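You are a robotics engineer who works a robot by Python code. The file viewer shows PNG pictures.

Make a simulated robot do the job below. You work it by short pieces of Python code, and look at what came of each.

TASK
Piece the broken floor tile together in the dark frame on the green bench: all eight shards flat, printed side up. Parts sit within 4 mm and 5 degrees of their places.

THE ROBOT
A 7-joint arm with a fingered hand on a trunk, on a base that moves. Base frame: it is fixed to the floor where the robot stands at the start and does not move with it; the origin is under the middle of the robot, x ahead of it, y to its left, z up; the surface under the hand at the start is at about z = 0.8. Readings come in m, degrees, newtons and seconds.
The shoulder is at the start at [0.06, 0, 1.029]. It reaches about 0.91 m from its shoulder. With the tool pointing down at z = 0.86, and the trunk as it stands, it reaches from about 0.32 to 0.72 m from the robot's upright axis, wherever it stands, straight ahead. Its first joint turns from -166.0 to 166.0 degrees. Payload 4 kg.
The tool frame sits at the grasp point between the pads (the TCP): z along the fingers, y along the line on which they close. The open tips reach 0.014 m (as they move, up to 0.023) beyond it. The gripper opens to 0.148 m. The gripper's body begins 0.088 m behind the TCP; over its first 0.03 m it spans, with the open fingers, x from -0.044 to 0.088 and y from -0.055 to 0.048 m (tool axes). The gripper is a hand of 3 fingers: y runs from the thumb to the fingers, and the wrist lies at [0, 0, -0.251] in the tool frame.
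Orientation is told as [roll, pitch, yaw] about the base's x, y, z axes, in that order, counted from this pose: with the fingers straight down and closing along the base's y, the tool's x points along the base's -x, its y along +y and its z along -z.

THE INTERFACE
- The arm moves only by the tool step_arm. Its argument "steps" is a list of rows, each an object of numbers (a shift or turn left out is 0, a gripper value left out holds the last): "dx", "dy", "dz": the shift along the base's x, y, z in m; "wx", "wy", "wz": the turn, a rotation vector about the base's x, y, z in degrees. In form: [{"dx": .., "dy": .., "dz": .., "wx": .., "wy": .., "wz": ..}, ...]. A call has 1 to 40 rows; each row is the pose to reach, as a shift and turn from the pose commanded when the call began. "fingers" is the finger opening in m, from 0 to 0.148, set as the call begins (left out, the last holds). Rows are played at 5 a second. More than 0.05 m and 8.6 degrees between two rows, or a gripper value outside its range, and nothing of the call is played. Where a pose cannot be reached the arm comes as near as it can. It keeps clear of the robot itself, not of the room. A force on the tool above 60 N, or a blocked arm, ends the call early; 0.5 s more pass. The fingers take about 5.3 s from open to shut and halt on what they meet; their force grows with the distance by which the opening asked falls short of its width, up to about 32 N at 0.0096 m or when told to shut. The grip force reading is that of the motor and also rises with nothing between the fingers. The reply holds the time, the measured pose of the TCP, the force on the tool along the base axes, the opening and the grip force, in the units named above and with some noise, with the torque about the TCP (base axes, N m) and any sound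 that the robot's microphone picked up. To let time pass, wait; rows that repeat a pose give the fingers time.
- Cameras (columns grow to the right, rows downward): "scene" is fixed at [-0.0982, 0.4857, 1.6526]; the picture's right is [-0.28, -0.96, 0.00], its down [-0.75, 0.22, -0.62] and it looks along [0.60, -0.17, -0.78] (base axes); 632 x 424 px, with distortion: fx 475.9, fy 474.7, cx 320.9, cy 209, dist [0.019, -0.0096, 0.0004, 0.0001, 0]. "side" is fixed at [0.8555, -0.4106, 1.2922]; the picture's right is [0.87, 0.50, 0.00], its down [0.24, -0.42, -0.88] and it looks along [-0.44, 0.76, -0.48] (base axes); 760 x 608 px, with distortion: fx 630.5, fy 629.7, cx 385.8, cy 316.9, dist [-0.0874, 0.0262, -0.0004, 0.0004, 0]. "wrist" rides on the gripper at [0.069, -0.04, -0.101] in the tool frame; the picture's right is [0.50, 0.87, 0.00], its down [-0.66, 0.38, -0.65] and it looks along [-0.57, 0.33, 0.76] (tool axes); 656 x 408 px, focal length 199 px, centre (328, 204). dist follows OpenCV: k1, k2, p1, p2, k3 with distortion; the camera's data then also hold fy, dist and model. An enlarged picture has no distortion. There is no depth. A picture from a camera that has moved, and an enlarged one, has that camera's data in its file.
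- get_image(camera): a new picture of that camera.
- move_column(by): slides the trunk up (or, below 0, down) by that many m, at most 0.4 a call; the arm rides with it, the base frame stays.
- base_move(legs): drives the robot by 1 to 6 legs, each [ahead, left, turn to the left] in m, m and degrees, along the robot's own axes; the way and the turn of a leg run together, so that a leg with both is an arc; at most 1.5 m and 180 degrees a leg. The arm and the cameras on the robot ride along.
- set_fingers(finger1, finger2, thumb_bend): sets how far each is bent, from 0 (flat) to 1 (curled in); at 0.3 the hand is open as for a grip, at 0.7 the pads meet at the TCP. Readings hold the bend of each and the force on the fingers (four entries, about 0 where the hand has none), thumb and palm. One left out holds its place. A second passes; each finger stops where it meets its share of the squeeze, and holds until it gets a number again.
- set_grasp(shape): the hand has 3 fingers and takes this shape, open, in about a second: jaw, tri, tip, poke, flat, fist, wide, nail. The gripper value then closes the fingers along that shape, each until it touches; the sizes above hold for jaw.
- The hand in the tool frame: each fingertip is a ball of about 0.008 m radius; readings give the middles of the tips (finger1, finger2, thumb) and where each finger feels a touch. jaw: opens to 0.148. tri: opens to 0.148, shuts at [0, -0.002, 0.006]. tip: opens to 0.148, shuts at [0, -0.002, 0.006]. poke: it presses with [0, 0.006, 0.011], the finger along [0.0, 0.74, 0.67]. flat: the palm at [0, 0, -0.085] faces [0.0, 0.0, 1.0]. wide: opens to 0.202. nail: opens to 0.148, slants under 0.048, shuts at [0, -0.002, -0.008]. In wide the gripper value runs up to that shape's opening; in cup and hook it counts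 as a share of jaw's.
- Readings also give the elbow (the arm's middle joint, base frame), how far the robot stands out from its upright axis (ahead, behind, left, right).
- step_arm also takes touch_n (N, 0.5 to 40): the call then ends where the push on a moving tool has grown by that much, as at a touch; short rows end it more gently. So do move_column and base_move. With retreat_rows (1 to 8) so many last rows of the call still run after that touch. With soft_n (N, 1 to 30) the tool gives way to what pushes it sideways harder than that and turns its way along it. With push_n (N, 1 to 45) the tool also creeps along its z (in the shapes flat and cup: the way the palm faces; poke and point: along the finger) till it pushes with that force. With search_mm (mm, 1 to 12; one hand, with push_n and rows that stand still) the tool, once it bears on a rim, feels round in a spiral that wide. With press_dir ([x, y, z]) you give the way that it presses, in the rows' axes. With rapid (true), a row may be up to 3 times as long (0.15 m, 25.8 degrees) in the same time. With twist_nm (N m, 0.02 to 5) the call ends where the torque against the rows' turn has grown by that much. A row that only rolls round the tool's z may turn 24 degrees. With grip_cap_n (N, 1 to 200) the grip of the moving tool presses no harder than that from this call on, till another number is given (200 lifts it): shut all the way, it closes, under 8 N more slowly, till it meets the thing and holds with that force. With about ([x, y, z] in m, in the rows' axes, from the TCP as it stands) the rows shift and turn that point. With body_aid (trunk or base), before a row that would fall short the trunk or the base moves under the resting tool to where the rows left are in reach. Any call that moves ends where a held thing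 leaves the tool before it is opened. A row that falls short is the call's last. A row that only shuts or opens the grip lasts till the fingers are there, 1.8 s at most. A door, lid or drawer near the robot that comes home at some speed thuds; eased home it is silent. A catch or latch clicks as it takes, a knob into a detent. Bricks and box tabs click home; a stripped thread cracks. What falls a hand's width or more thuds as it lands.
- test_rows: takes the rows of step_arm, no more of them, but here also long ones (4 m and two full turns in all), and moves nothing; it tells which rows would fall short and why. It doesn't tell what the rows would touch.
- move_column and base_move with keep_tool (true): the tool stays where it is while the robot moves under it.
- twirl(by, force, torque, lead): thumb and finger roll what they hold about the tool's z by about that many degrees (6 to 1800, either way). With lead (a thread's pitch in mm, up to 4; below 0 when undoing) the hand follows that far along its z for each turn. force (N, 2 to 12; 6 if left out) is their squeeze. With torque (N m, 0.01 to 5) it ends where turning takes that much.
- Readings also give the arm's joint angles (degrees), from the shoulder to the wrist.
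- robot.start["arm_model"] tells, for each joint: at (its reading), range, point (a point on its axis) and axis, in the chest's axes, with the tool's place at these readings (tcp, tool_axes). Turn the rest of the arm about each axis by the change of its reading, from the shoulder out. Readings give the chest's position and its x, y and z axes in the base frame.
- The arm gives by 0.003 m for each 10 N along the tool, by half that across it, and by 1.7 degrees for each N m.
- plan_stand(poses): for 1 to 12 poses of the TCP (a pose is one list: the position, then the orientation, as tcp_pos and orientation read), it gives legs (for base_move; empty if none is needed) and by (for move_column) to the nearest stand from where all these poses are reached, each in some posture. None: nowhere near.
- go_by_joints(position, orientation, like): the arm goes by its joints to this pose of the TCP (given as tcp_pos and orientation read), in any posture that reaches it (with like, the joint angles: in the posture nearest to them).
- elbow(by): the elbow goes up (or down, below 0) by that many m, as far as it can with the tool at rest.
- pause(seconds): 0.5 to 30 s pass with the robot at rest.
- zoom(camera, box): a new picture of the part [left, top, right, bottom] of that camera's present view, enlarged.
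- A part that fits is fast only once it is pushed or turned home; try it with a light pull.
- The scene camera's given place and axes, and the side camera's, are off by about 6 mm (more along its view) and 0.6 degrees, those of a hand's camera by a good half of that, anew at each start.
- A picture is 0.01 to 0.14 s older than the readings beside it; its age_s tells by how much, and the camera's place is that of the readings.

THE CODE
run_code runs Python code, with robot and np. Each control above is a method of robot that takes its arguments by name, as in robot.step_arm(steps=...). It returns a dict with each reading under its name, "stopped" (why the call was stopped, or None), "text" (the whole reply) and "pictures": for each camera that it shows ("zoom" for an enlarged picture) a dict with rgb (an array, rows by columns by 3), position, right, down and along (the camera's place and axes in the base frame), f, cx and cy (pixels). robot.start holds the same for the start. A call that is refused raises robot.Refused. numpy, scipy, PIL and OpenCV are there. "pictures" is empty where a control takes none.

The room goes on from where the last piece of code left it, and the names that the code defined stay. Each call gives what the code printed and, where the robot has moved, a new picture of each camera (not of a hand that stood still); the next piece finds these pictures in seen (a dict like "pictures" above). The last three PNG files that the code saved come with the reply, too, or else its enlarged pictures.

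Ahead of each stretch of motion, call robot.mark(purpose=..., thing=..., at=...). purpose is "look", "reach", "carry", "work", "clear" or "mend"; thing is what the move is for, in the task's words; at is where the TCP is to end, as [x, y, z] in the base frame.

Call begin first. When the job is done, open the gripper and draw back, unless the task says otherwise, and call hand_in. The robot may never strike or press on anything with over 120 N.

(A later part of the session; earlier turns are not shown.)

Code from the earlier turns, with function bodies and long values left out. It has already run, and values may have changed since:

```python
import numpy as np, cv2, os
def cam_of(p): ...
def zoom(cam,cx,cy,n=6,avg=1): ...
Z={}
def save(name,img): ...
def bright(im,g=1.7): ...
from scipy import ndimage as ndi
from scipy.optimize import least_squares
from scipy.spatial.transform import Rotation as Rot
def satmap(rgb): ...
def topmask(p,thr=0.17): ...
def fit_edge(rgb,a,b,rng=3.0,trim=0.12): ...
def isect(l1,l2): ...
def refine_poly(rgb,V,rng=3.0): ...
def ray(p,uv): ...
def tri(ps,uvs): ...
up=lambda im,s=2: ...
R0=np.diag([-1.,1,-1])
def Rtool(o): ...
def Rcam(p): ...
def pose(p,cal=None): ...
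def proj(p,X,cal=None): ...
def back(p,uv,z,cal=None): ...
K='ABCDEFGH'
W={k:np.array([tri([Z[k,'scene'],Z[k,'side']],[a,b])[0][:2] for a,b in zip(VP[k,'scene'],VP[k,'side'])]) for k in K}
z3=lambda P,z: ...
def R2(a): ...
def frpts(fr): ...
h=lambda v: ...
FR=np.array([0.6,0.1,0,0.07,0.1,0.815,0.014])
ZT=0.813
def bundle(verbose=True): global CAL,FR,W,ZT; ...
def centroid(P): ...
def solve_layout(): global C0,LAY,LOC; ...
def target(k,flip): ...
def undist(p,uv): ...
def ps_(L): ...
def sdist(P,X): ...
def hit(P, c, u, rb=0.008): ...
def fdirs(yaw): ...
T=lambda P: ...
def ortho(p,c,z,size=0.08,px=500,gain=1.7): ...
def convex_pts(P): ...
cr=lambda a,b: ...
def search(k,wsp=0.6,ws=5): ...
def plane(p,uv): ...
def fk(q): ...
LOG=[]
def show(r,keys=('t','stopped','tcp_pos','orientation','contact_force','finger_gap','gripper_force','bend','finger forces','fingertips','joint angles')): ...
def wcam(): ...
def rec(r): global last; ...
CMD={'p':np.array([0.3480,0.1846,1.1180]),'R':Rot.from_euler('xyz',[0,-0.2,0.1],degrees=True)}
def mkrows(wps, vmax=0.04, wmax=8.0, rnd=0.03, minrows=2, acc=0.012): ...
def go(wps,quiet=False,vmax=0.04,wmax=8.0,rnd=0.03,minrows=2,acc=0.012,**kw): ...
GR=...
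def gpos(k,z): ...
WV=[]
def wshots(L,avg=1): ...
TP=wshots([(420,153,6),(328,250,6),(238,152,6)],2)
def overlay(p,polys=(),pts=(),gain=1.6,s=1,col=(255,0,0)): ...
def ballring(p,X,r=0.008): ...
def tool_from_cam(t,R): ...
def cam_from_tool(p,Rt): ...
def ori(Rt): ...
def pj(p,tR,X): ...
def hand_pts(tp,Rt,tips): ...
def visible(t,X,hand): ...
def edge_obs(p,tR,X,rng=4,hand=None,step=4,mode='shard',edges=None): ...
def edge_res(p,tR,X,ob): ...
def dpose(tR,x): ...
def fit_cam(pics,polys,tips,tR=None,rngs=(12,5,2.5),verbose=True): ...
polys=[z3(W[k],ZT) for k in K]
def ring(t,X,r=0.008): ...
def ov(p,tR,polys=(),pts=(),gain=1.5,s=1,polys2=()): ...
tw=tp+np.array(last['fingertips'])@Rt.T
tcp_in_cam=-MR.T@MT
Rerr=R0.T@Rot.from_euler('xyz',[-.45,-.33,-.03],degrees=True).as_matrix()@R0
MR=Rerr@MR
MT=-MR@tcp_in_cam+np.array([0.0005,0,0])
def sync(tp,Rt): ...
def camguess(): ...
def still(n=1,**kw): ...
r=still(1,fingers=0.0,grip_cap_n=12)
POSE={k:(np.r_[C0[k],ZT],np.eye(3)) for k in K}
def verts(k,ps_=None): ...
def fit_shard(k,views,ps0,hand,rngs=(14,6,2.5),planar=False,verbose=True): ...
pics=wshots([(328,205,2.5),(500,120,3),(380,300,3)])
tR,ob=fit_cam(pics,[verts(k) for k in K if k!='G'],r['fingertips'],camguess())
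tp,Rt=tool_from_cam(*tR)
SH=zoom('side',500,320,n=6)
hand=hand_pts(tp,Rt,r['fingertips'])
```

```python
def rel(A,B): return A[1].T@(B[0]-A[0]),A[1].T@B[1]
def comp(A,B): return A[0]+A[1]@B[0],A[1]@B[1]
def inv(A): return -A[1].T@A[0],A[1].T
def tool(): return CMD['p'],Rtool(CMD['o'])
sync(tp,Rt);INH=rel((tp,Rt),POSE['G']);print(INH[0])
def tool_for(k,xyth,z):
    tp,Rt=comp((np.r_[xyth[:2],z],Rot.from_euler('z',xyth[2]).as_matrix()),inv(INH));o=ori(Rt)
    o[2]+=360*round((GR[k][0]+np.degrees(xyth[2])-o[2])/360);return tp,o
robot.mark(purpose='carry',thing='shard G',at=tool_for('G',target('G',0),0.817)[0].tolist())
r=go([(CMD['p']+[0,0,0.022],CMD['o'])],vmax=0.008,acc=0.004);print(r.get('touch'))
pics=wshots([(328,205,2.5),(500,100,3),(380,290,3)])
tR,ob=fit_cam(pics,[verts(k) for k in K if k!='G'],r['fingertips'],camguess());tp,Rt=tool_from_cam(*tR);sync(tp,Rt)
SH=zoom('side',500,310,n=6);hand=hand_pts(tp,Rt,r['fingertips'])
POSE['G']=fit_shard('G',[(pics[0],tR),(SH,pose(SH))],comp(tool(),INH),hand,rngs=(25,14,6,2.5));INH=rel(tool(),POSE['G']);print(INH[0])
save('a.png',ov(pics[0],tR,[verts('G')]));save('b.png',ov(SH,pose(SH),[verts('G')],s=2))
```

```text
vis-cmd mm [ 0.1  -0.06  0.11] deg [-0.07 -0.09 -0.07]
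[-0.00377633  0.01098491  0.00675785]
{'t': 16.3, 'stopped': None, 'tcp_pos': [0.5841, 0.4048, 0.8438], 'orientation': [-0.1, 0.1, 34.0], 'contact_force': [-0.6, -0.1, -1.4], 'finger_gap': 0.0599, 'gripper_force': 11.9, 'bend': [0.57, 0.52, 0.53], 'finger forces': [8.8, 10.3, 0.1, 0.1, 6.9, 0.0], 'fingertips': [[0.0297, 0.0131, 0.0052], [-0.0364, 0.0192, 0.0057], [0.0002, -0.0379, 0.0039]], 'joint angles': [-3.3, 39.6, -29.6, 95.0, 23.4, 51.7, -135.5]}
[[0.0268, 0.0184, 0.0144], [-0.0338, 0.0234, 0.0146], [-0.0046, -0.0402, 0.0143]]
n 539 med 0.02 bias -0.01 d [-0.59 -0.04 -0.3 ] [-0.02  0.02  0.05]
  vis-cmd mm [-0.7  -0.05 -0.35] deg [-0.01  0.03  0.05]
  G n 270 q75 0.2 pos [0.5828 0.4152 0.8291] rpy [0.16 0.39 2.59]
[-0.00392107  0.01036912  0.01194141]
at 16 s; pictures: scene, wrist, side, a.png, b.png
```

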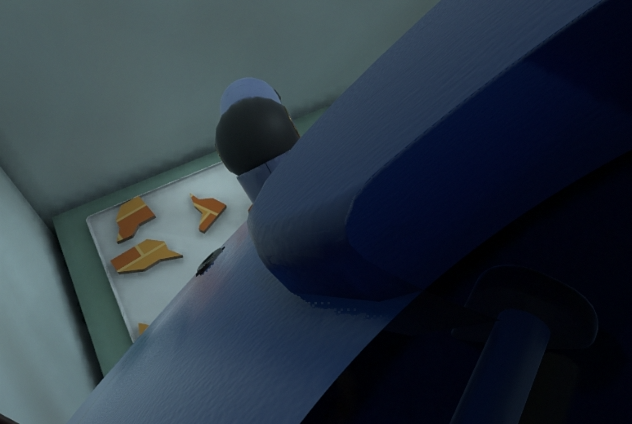

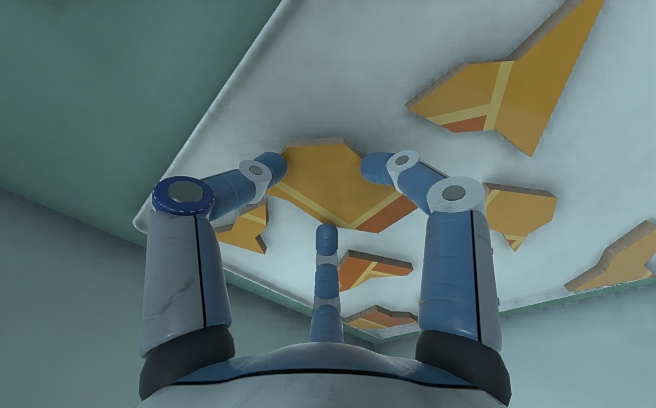

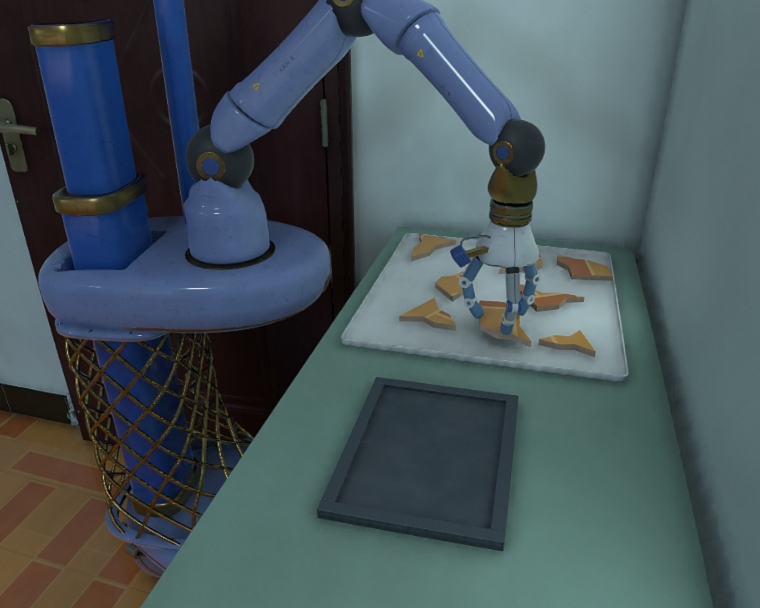

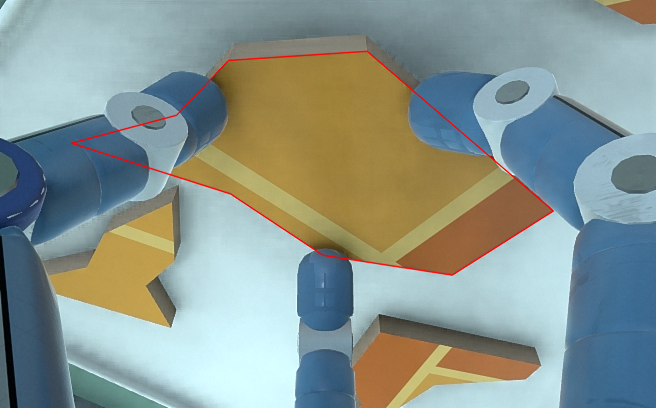

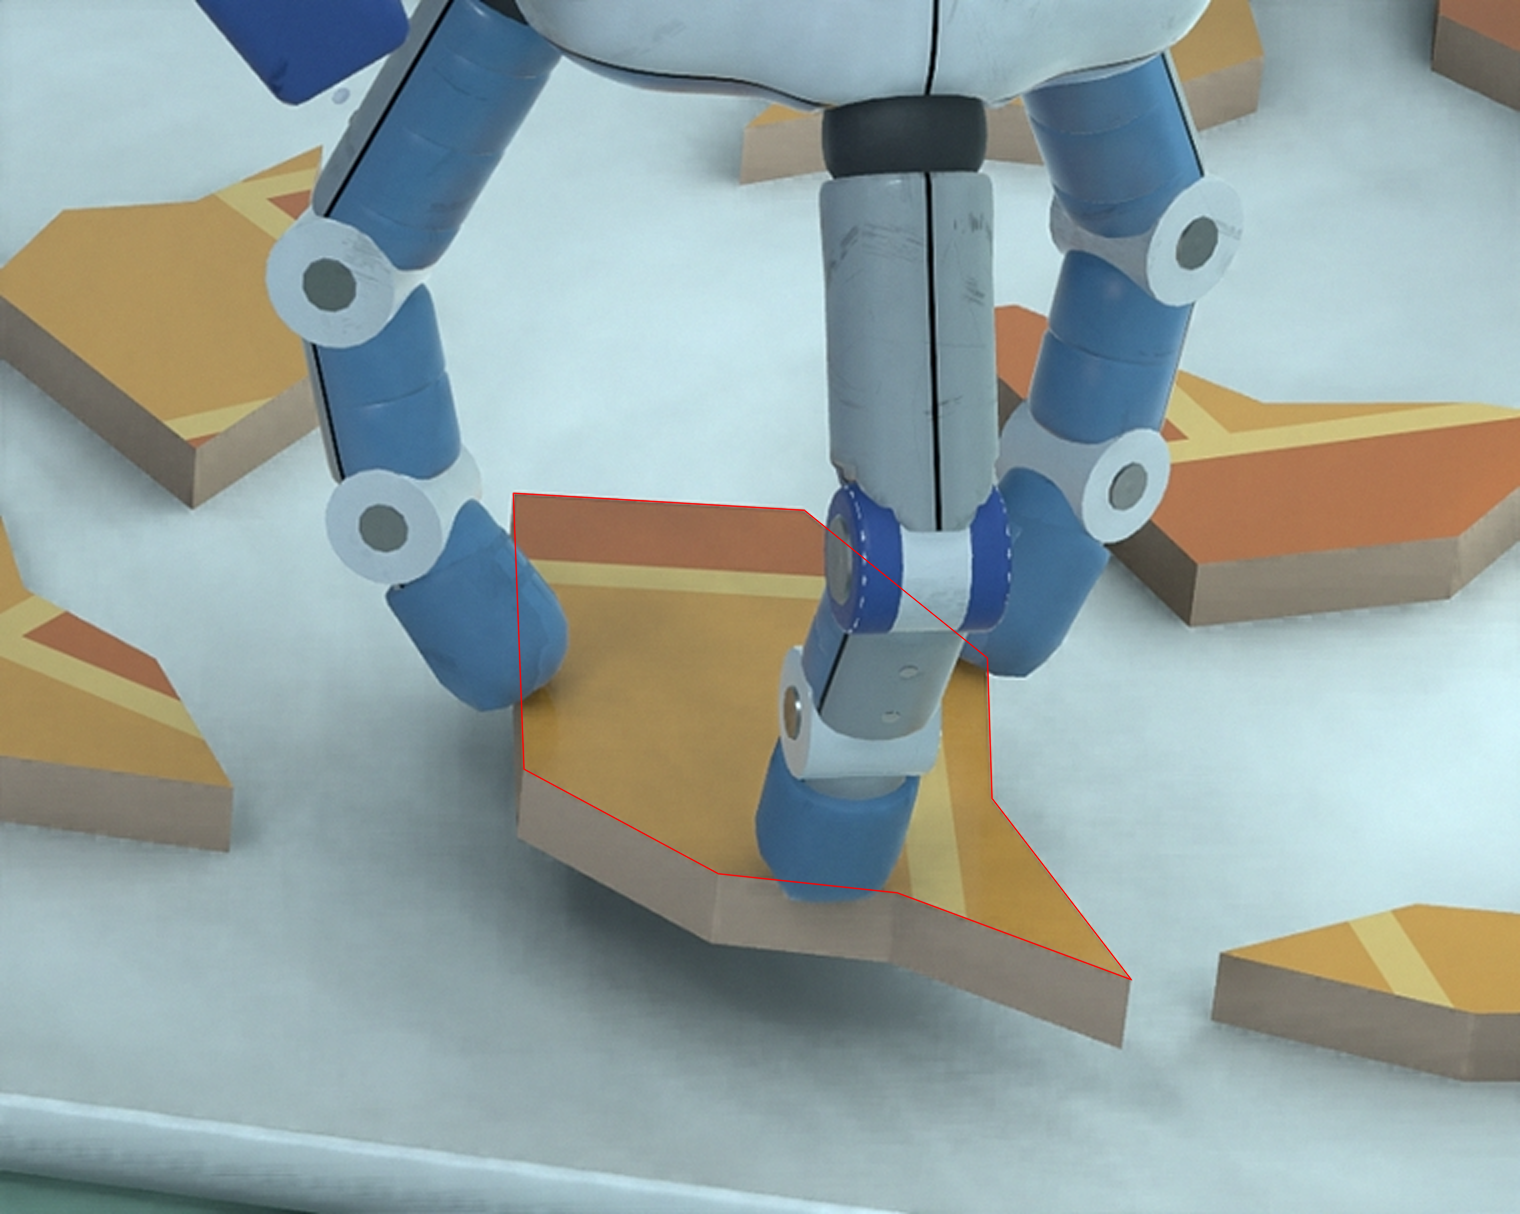

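```python
def inhand(k,rngs=(14,6,2.5),n=2.5):
    p=zoom('wrist',328,200,n=n);tR=camguess();hand=hand_pts(*tool(),last['fingertips'])
    ps_=fit_shard(k,[(p,tR)],comp(tool(),INH),hand,rngs);q=rel(tool(),ps_);print('  in hand',(q[0]*1000).round(2));return q
inhand('G')
r=rec(robot.pause(seconds=1.0));print(r['text'])
inhand('G')
```

```text
G n 140 q75 0.03 pos [0.5827 0.4151 0.8291] rpy [0.04 0.43 2.6 ]
  in hand [-3.87 10.33 11.87]
t: 17.3
tcp_pos: [0.5841, 0.405, 0.8436]
orientation: [-0.1, 0.1, 34.0]
contact_force: [0.5, 0.7, -0.7]
mean force: [0.04, -0.21, -1.23]
wrist_torque: [-0.02, -0.02, 0.0]
finger_gap: 0.0601
gripper_force: 12.2
shape: jaw
bend: [0.57, 0.52, 0.53]
finger forces: [9.1, 10.4, 0.0, 0.0, 7.2, 0.1]
fingertips: [[0.0297, 0.0131, 0.0052], [-0.0361, 0.02, 0.0058], [0.0003, -0.0369, 0.0045]]
touch: [[0.027, 0.0177, 0.014], [-0.0342, 0.023, 0.0141], [-0.005, -0.0399, 0.0133]]
joint angles: [-3.3, 39.6, -29.6, 95.0, 23.5, 51.8, -135.5]
elbow: [0.3104, 0.4492, 1.2658]
trunk travel left (down, up): [-0.464, 0.126]
robot x, y, heading: [0.0348, 0.3283, 23.8]
stands out: [0.596, 0.35, 0.341, 0.311]
chest position: [0.0377, 0.3288, 1.0281]
chest axes: [[0.9143, 0.4051, -0.0002], [-0.4051, 0.9143, 0.0], [0.0002, 0.0001, 1.0]]
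  G n 138 q75 0.04 pos [0.5827 0.4151 0.8292] rpy [0.02 0.34 2.62]
  in hand [-3.84 10.37 11.83]
at 17 s; pictures: scene, wrist, side, 132_zoom.png, 135_zoom.png
```

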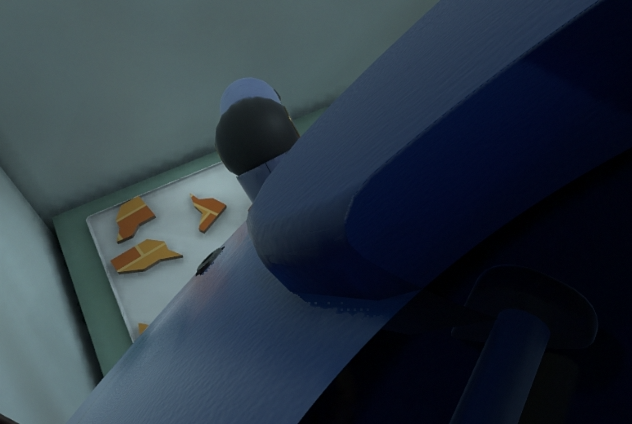

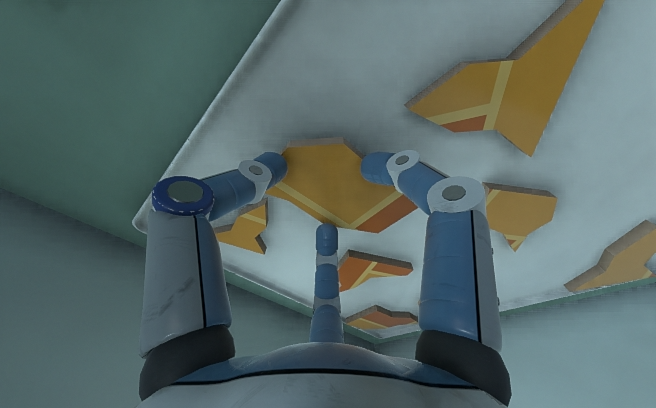

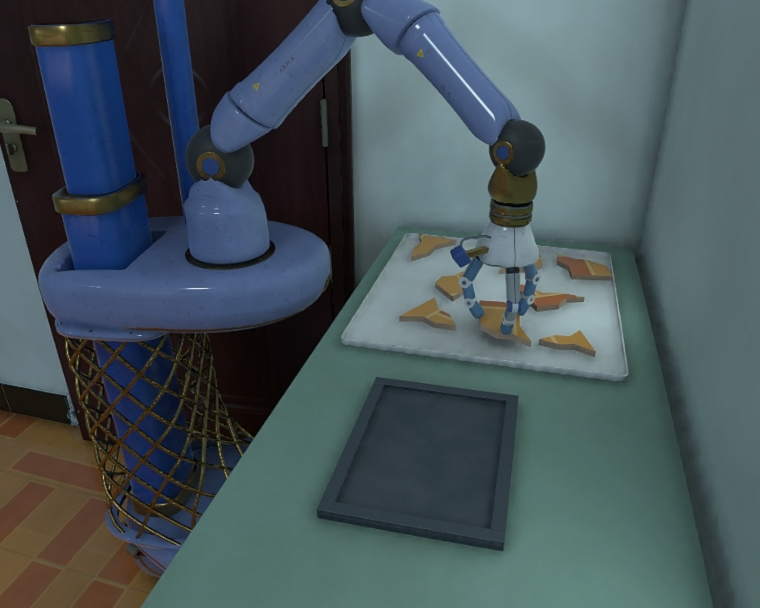

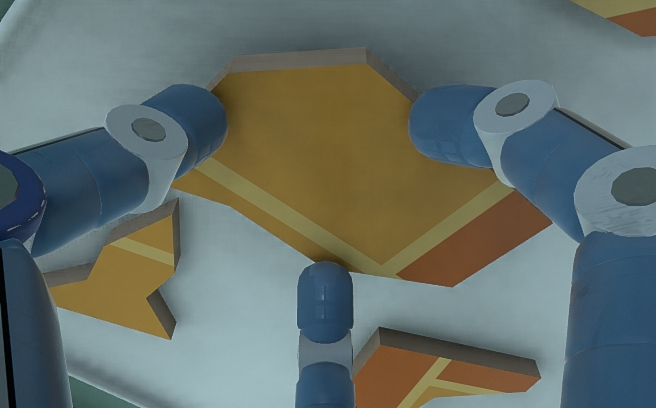

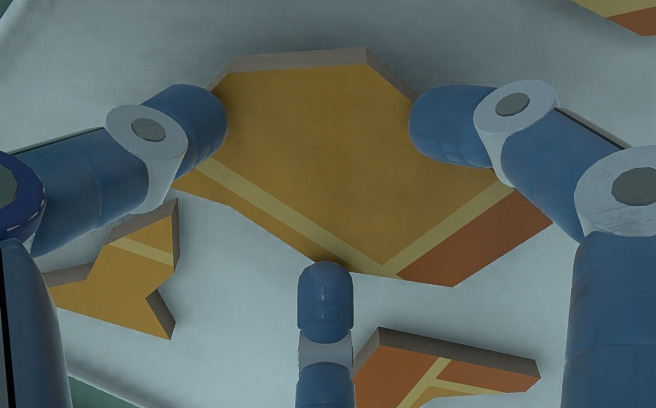

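```python
SHIFT={'G':(-.6,.6),'B':(.6,.6),'C':(.6,-.6),'E':(-.6,-.6),'D':(-.6,-.3),'A':(0,.4),'F':(.4,0),'H':(-.4,0.1)}
def tgt(k): t=target(k,0);t[:2]+=R2(FR[2])@np.array(SHIFT[k])/1000;return t
p1,o1=tool_for('G',tgt('G'),0.826);print(p1,o1)
r=go([(np.r_[p1[:2],CMD['p'][2]+0.002],o1),(p1,o1)],vmax=0.025,acc=0.005);print(r.get('touch'))
INH=inhand('G')
FP=wshots([(328,200,2.5),(200,200,2),(456,200,2),(328,110,2)],2)
FS=zoom('side',418,450,n=3.3,avg=2)
X=frpts(FR)
save('a.png',np.vstack([np.hstack([ov(p,camguess(),[X[:4],X[4:]],gain=2) for p in FP[i:i+2]]) for i in (0,2)]))
save('b.png',ov(FS,pose(FS),[verts('G',comp(tool(),INH)),X[:4],X[4:]],s=2,gain=1.8))
```

```text
[0.55225801 0.13716995 0.83800503] [-0.43566082 -0.21620376 27.16976388]
{'t': 20.9, 'stopped': None, 'tcp_pos': [0.5517, 0.1371, 0.8398], 'orientation': [-0.4, -0.1, 27.6], 'contact_force': [0.1, -0.3, -1.0], 'finger_gap': 0.0601, 'gripper_force': 11.7, 'bend': [0.57, 0.52, 0.53], 'finger forces': [9.0, 10.3, 0.0, 0.0, 7.0, 0.0], 'fingertips': [[0.0297, 0.0131, 0.0052], [-0.0361, 0.02, 0.0058], [0.0003, -0.0369, 0.0045]], 'joint angles': [27.2, 41.8, -31.3, 92.3, 25.7, 52.7, -161.3]}
[[0.0269, 0.0167, 0.0147], [-0.0345, 0.0233, 0.0136], [-0.0055, -0.0407, 0.014]]
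  G n 137 q75 0.22 pos [0.5506 0.1476 0.8271] rpy [-0.27  0.7  -3.52]
  in hand [-3.28 10.09 10.79]
at 21 s; pictures: scene, wrist, side, a.png, b.png
```

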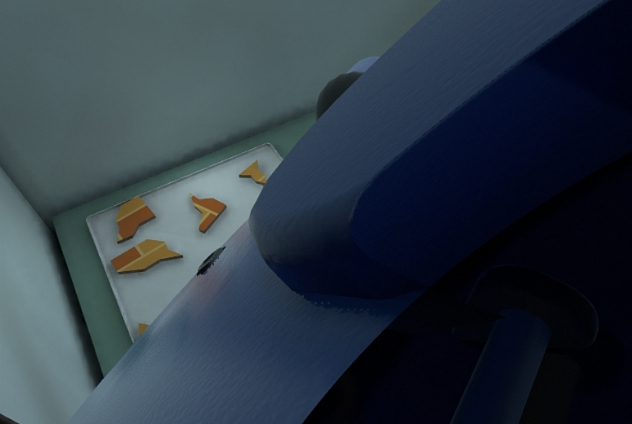

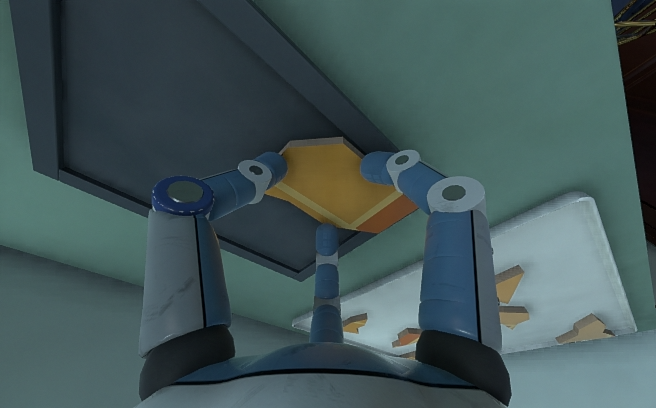

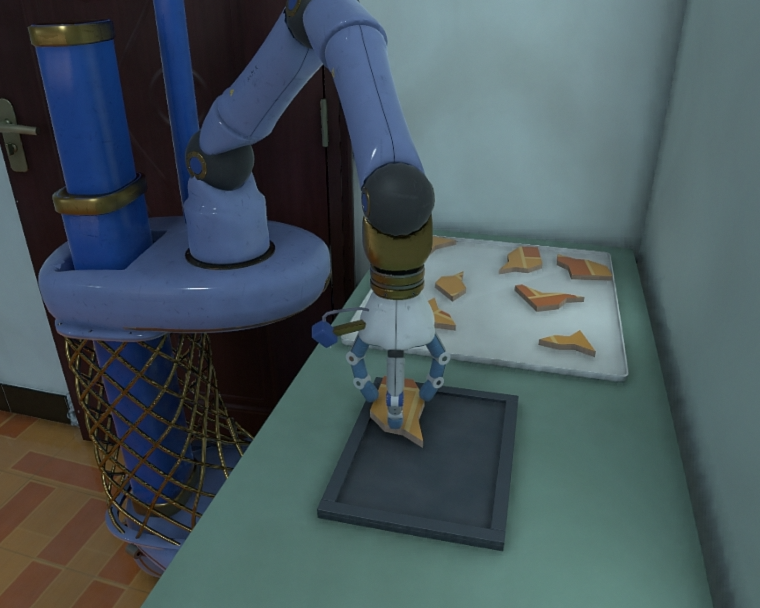

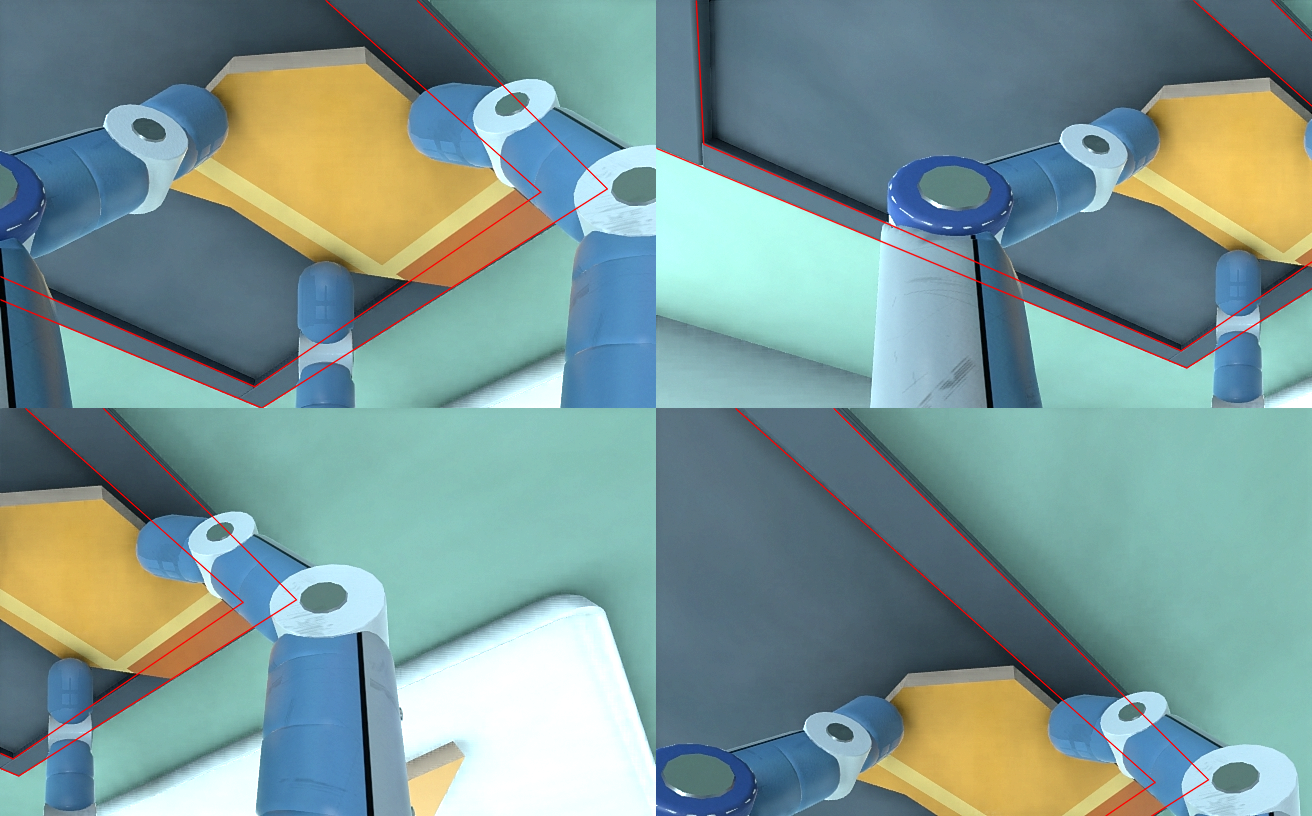

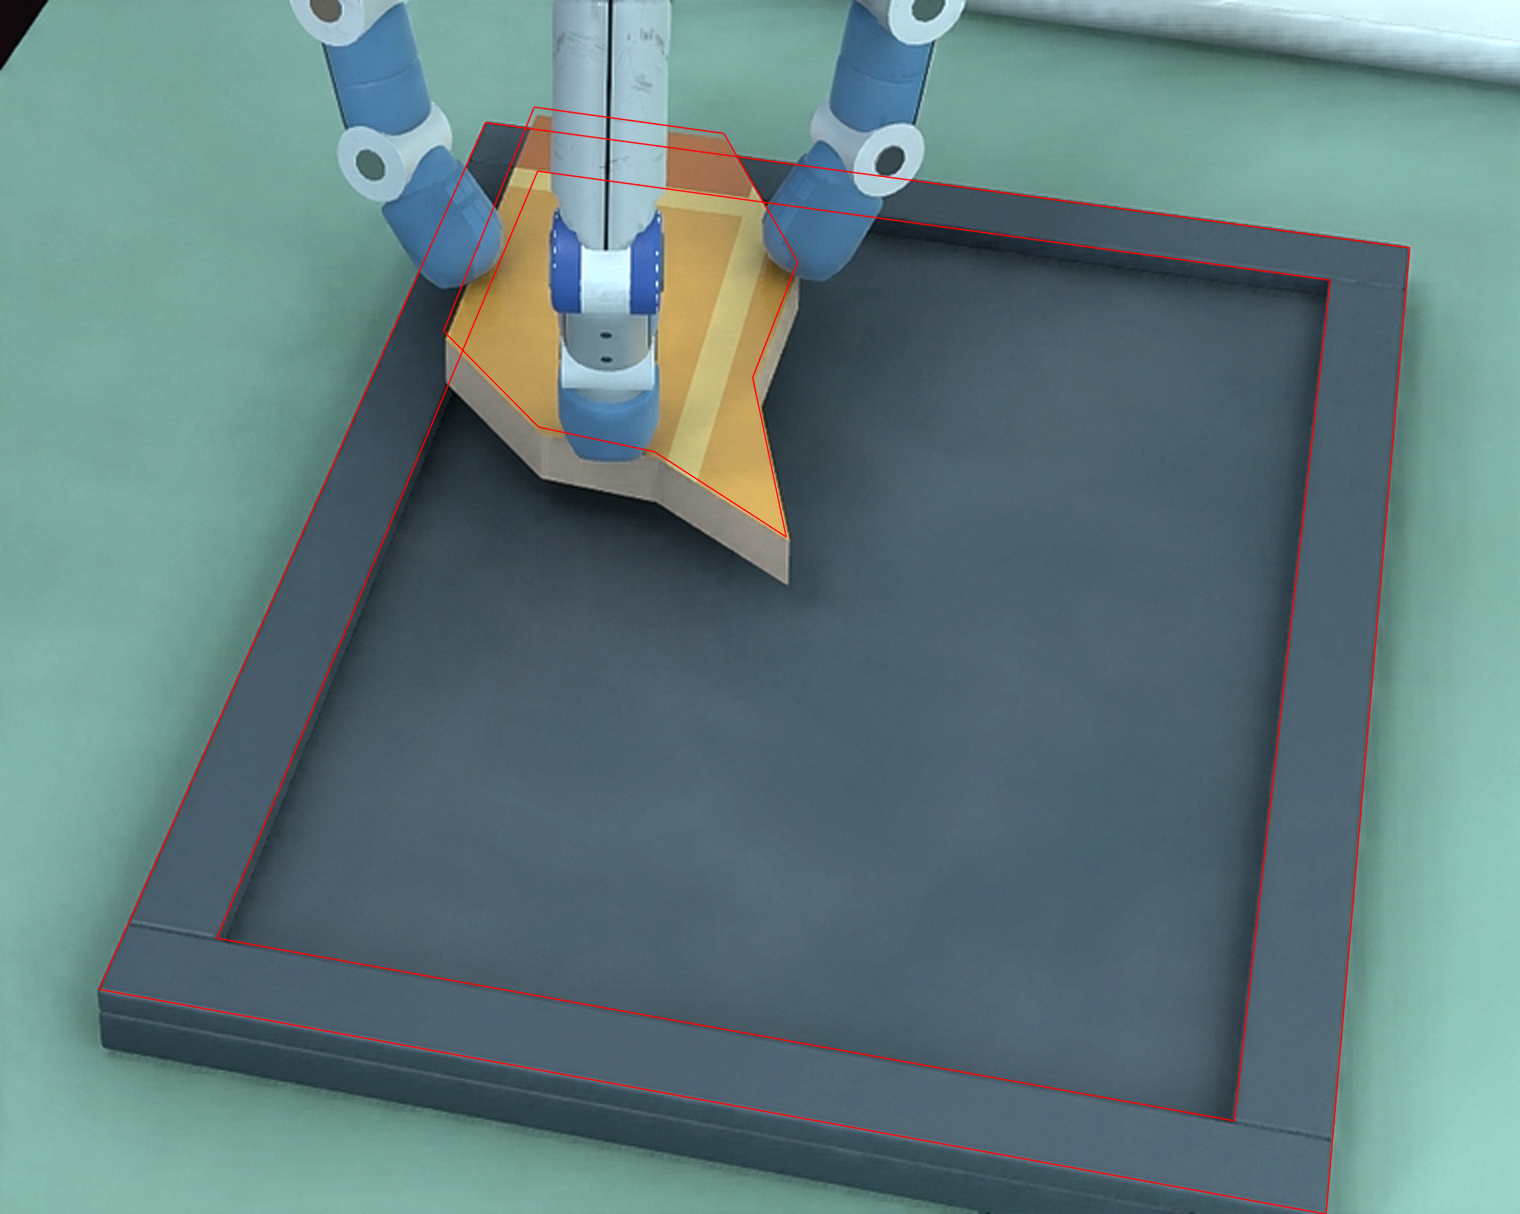

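```python
def edge_obs(p,tR,X,rng=4,hand=None,step=4,mode='shard',edges=None,occ=(),nmax=40):
    f=p.get('_f')
    if f is None: f=p['_f']=p['rgb'].astype(np.float32)
    H_,W_=f.shape[:2];E=[];U=[];n_=len(X)
    for i in (range(n_) if edges is None else edges):
        j=(i+1)%n_;e=X[j]-X[i];Lw=np.linalg.norm(e);mg=min(.2,0.003/Lw)
        ts=np.linspace(mg,1-mg,int(max(4,Lw/(0.0015 if mode=='shard' else 0.003))));Xs=X[i]+ts[:,None]*e
        Xs=Xs[((Xs-tR[0])@tR[1])[:,2]>0.03]
        if len(Xs)<2: continue
        c=pj(p,tR,Xs);d=c[-1]-c[0];L=np.linalg.norm(d)
        if L<8: continue
        d/=L;n=np.array([-d[1],d[0]])
        sk=max(1,int(2.5*len(c)/L));c=c[::sk];Xs=Xs[::sk]
        m=rng+5;ok=(c[:,0]>m)&(c[:,0]<W_-m)&(c[:,1]>m)&(c[:,1]<H_-m);c=c[ok];Xs=Xs[ok]
        if len(c)==0: continue
        ok=visible(tR[0],Xs,hand)
        for O in occ:
            zt=O[:,2].mean();Of=(O[:,:2]*1000).astype(np.float32)
            for z in (zt,zt-.005,zt-.01):
                if z<Xs[0,2]+.001: continue
                Y=Xs+(tR[0]-Xs)*((z-Xs[:,2])/(tR[0][2]-Xs[:,2]))[:,None]
                ok&=np.array([cv2.pointPolygonTest(Of,(float(y[0]*1000),float(y[1]*1000)),True)<-2.5 for y in Y])
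        c=c[ok]
        if len(c)==0: continue
        offs=np.arange(-rng-4,rng+4.01,.25);prof=0
        for dd in (-1.5,0,1.5):
            P=c[:,None]+offs[None,:,None]*n+dd*d
            prof=prof+np.stack([ndi.map_coordinates(f[...,ch],[P[...,1],P[...,0]],order=3 if False else 1,mode='nearest') for ch in range(3)],-1)/3
        g=ndi.gaussian_filter1d(prof,3,axis=1,order=1)*4;mag=np.linalg.norm(g,axis=-1);sc=mag.copy()
        if mode=='shard':
            ch=prof[...,0]-prof[...,2];mag=np.maximum(-(g[...,0]-g[...,2]),0);sc=mag*(np.roll(ch,8,1)>33)*(np.roll(ch,-6,1)<38)
        sc[:,:16]=0;sc[:,-16:]=0;b=np.clip(sc.argmax(1),1,len(offs)-2);ar=np.arange(len(c))
        m0,m1,m2=mag[ar,b-1],mag[ar,b],mag[ar,b+1]
        ok=(sc[ar,b]>(3 if mode=='shard' else 2))&(m1>=m0)&(m1>=m2)
        o=offs[b]+.25*np.clip(.5*(m0-m2)/(m0-2*m1+m2-1e-9),-1,1)
        E+=[i]*ok.sum();U+=list((c+o[:,None]*n)[ok])
    return np.array(E,int),np.array(U).reshape(-1,2)
def edge_res(p,tR,X,ob):
    E,U=ob;Y=(X-tR[0])@tR[1];l=np.cross(Y,np.roll(Y,-1,0));l=l/np.linalg.norm(l[:,:2],axis=1,keepdims=True);l=l[E]
    return l[:,0]*(U[:,0]+.5-p['cx'])+l[:,1]*(U[:,1]+.5-p['cy'])+l[:,2]*p['f']
def frpolys(fr): X=frpts(fr);return X[:4][::-1],X[4:][::-1]
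def far_edges(X,t):
    e=np.roll(X,-1,0)-X;n=np.c_[e[:,1],-e[:,0]];n/=np.linalg.norm(n,axis=1,keepdims=True);return [i for i in range(len(X)) if (t[:2]-X[i,:2])@n[i]<-0.005]
def frame_obs(p,tR,rng,hand=None,occ=()):
    O,I=frpolys(FR)
    return [(0,edge_obs(p,tR,O,rng,hand,mode='g',edges=far_edges(O,tR[0]),occ=occ)),(1,edge_obs(p,tR,I,min(rng,2),hand,mode='g',occ=occ))]
for p in (Z['fr','scene'],Z['fr','side'],Z['w0b','wrist']):
    for j,o in frame_obs(p,pose(p),2):
        e=edge_res(p,pose(p),frpolys(FR)[j],o);print(p['cam'],j,[(i,int((o[0]==i).sum()),round(float(np.median(e[o[0]==i])),2)) for i in sorted(set(o[0].tolist()))])
rob=lambda e,fs:np.sign(e)*fs*np.sqrt(np.log1p((e/fs)**2))
PLACED=[]
def joint(k,wp,sp,rngs=(10,5,2.5),frame=True,static=None,verbose=True):
    # wrist camera pose (+ held shard k) from wrist pictures wp and side pictures sp
    T0=tool();S0=comp(T0,INH) if k else T0;x=np.zeros(12);static=PLACED if static is None else static
    pr=np.r_[[.001]*3,[.003]*3,.003,.003,.003,.03,.03,.05]
    for rng in rngs:
        Tt=dpose(T0,x[:6]);tR=cam_from_tool(*Tt);hand=hand_pts(*Tt,last['fingertips']);ob=[];oh=[]
        occ=[verts(k,dpose(S0,x[6:]))] if k else []
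        for p in wp:
            if frame: ob+=[(p,frpolys(FR)[j],o,(1,.5)[j]) for j,o in frame_obs(p,tR,rng,hand,occ+[verts(q) for q in PLACED]) if len(o[0]) and (j==0 or rng<3)]
            for q in static:
                o=edge_obs(p,tR,verts(q),rng,hand,occ=occ)
                if len(o[0]): ob.append((p,verts(q),o,1))
        if k:
            for p in wp+sp:
                o=edge_obs(p,tR if p['cam']=='wrist' else pose(p),occ[0],rng,hand)
                if len(o[0]): oh.append((p,o))
        fs=max(rng/5,.5)
        def res(x,det=False):
            tR=cam_from_tool(*dpose(T0,x[:6]));X=verts(k,dpose(S0,x[6:])) if k else None
            a=[w*rob(edge_res(p,tR,P,o),fs) for p,P,o,w in ob];b=[rob(edge_res(p,tR if p['cam']=='wrist' else pose(p),X,o),fs) for p,o in oh]
            return (a,b) if det else np.concatenate(a+b+[x/pr*fs])
        x=least_squares(res,x,x_scale=.001,max_nfev=25).x
    Tt=dpose(T0,x[:6]);S=dpose(S0,x[6:])
    if verbose:
        a,b=res(x,True);a=np.concatenate(a);print(' static',len(a),np.quantile(abs(a),.75).round(2),'held',[(len(q),float(np.quantile(abs(q),.75).round(2))) for q in b])
        print(' tool',Tt[0].round(4),ori(Tt[1]).round(2),'d',(x[:3]*1000).round(2),np.degrees(x[3:6]).round(2))
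        if k:
            e=Rot.from_matrix(S[1]).as_euler('xyz',degrees=True);t=tgt(k)
            print(' shard',S[0].round(4),e.round(2),'inhand',(rel(Tt,S)[0]*1000).round(2),'err mm (frame axes)',(R2(-FR[2])@(S[0][:2]-t[:2])*1000).round(2),'deg',round((e[2]-np.degrees(t[2])+180)%360-180,2))
    return Tt,S
INH=inhand('G')
FP=wshots([(335,185,3.5),(130,150,2.5),(130,60,2.5),(300,250,4),(300,70,2.5),(480,290,2.5)],2)
SP=[zoom('side',398,405,n=6,avg=2)]
Tt,S=joint('G',FP,SP);joint('G',FP,[]);joint('G',FP,SP,static=list('ADEFH'))
tR=cam_from_tool(*Tt)
save('a.png',np.vstack([np.hstack([ov(p,tR,[*frpolys(FR),verts('G',S)]+[verts(q) for q in 'ADEFH'],gain=2) for p in FP[i:i+2]]) for i in (0,2,4)]))
save('b.png',ov(SP[0],pose(SP[0]),[verts('G',S)],s=1,gain=1.8))
```

```text
scene 0 [(1, 53, -0.13), (2, 76, -0.01)]
scene 1 [(0, 66, -0.43), (1, 43, 0.27), (2, 66, -0.04), (3, 54, 0.24)]
side 0 [(0, 83, 0.39), (2, 83, 0.18), (3, 64, 0.69)]
side 1 [(0, 73, 0.21), (1, 41, 1.88), (2, 73, -0.32), (3, 54, 0.1)]
wrist 0 [(1, 16, -1.19), (2, 83, 0.06)]
wrist 1 [(0, 65, -0.46), (1, 32, 1.03), (2, 73, -0.0), (3, 54, -0.1)]
  G n 115 q75 0.08 pos [0.551  0.148  0.8263] rpy [-0.06 -0.06 -3.81]
  in hand [-3.79 10.3  11.64]
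 static 305 0.27 held [(108, 0.15), (42, 0.1), (30, 0.09), (40, 0.17), (123, 0.21)]
 tool [0.5526 0.1366 0.8375] [-0.38 -0.3  27.55] d [ 0.32 -0.54 -0.53] [ 0.09 -0.05  0.38]
 shard [0.5512 0.1474 0.8259] [-0.04 -0.02 -3.41] inhand [-3.74 10.26 11.54] err mm (frame axes) [-0.06 -0.72] deg 0.78
 static 301 0.2 held [(108, 0.09), (43, 0.11), (30, 0.09), (40, 0.16)]
 tool [0.5531 0.1369 0.8374] [-0.42 -0.2  27.49] d [ 0.82 -0.28 -0.58] [0.01 0.02 0.32]
 shard [0.5518 0.1478 0.8257] [-0.02 -0.03 -3.46] inhand [-3.83 10.32 11.7 ] err mm (frame axes) [ 0.56 -0.55] deg 0.73
 static 355 0.26 held [(108, 0.17), (42, 0.1), (30, 0.1), (40, 0.18), (123, 0.23)]
 tool [0.5526 0.1366 0.8375] [-0.38 -0.3  27.53] d [ 0.33 -0.52 -0.55] [ 0.08 -0.05  0.36]
 shard [0.5512 0.1474 0.8259] [-0.04 -0.01 -3.41] inhand [-3.73 10.26 11.53] err mm (frame axes) [-0.06 -0.71] deg 0.78
at 21 s; pictures: a.png, b.png
```

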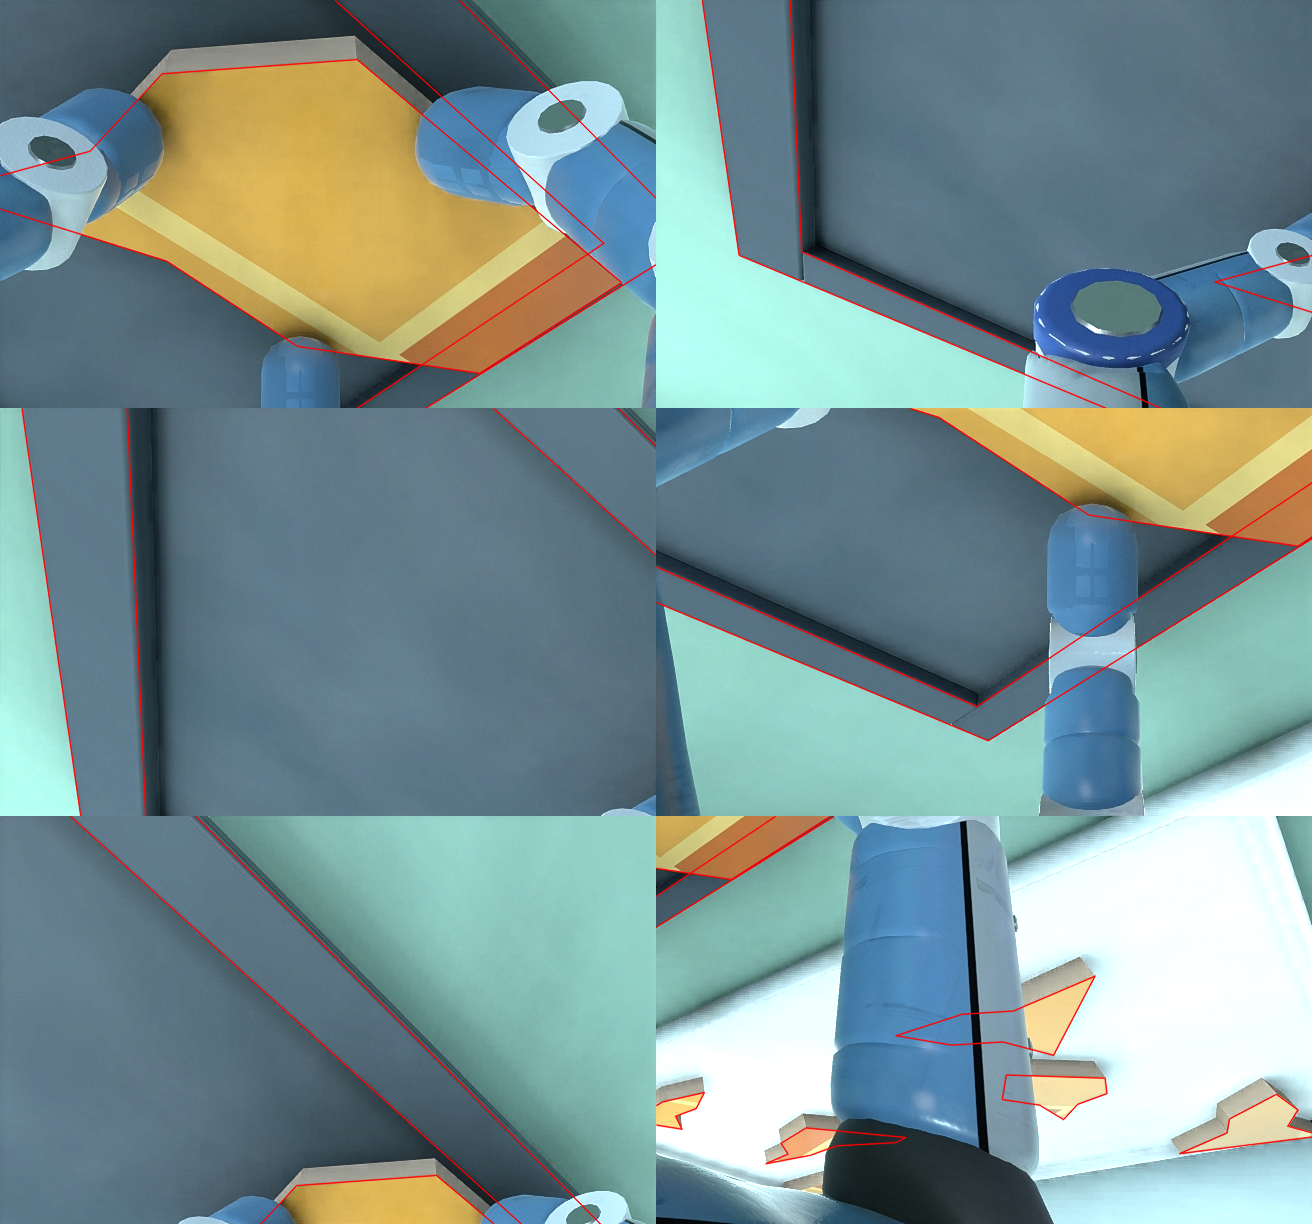

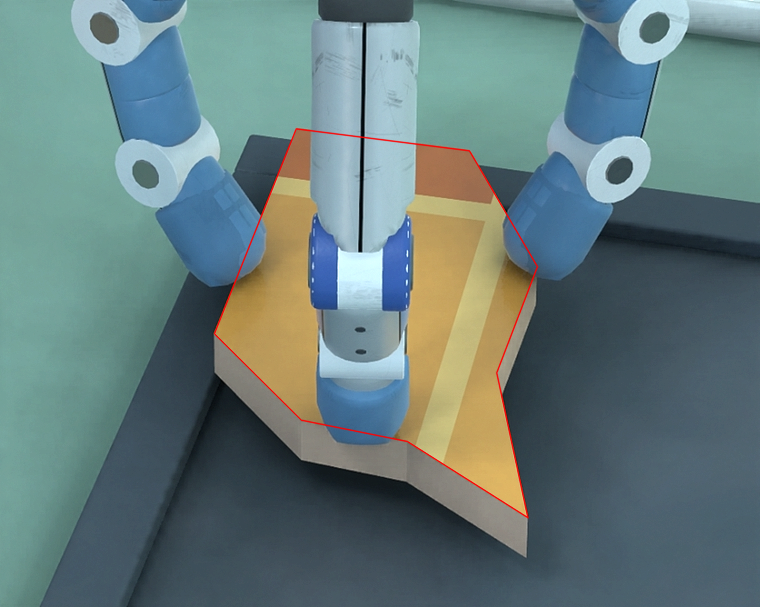

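```python
X=frpts(FR)
print([ (d,pj(FP[1],tR,X[5]-[0,0,d]).round(1).tolist()) for d in (0,.004,.005,.006)])
sync(*Tt);INH=rel(Tt,S)
ZF=0.8162
t=tgt('G');t[:2]+=R2(FR[2])@np.array([0.0001,-0.0001])
r=go([tool_for('G',t,0.8235),tool_for('G',t,ZF)],vmax=0.004,acc=0.003,rnd=0.002,touch_n=4)
FP=wshots([(335,185,3.5),(130,150,2.5),(130,60,2.5),(300,250,4),(300,70,2.5)],1)
SP=[zoom('side',398,410,n=6,avg=1)]
Tt,S=joint('G',FP,SP);joint('G',FP,[])
save('b.png',ov(SP[0],pose(SP[0]),[],s=2,gain=1.8));save('a.png',ov(FP[0],tR,[],s=2,gain=2.2))
```

```text
[(0, [[145.2, 251.2]]), (0.004, [[158.6, 244.5]]), (0.005, [[161.9, 242.9]]), (0.006, [[165.1, 241.2]])]
  vis-cmd mm [ 0.32 -0.54 -0.53] deg [ 0.06 -0.08  0.38]
{'t': 22.1, 'stopped': None, 'tcp_pos': [0.5502, 0.1363, 0.8296], 'orientation': [-0.3, -0.2, 26.8], 'contact_force': [-0.5, 0.1, 0.4], 'finger_gap': 0.0601, 'gripper_force': 11.8, 'bend': [0.57, 0.52, 0.53], 'finger forces': [9.2, 10.6, 0.0, 0.0, 6.9, 0.1], 'fingertips': [[0.0297, 0.0131, 0.0052], [-0.0361, 0.02, 0.0058], [0.0003, -0.0369, 0.0045]], 'joint angles': [27.4, 42.6, -30.9, 92.8, 26.2, 51.5, -160.9]}
 static 284 0.33 held [(108, 0.14), (43, 0.11), (30, 0.07), (121, 0.17)]
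 tool [0.5517 0.1371 0.8281] [-0.42 -0.26 26.76] d [-0.72 -0.1   0.33] [-0.09  0.   -0.01]
 shard [0.5505 0.1479 0.8165] [-0.03 -0.08 -4.19] inhand [-3.74 10.26 11.55] err mm (frame axes) [-0.62 -0.01] deg -0.0
 static 264 0.28 held [(108, 0.09), (43, 0.13), (30, 0.07)]
 tool [0.5521 0.1372 0.8281] [-0.42 -0.19 26.74] d [-0.33 -0.03  0.35] [-0.13  0.07 -0.03]
 shard [0.5509 0.148  0.8164] [-0.03 -0.04 -4.23] inhand [-3.8  10.28 11.64] err mm (frame axes) [-0.19 -0.03] deg -0.04
at 22 s; pictures: scene, wrist, side, b.png, a.png
```

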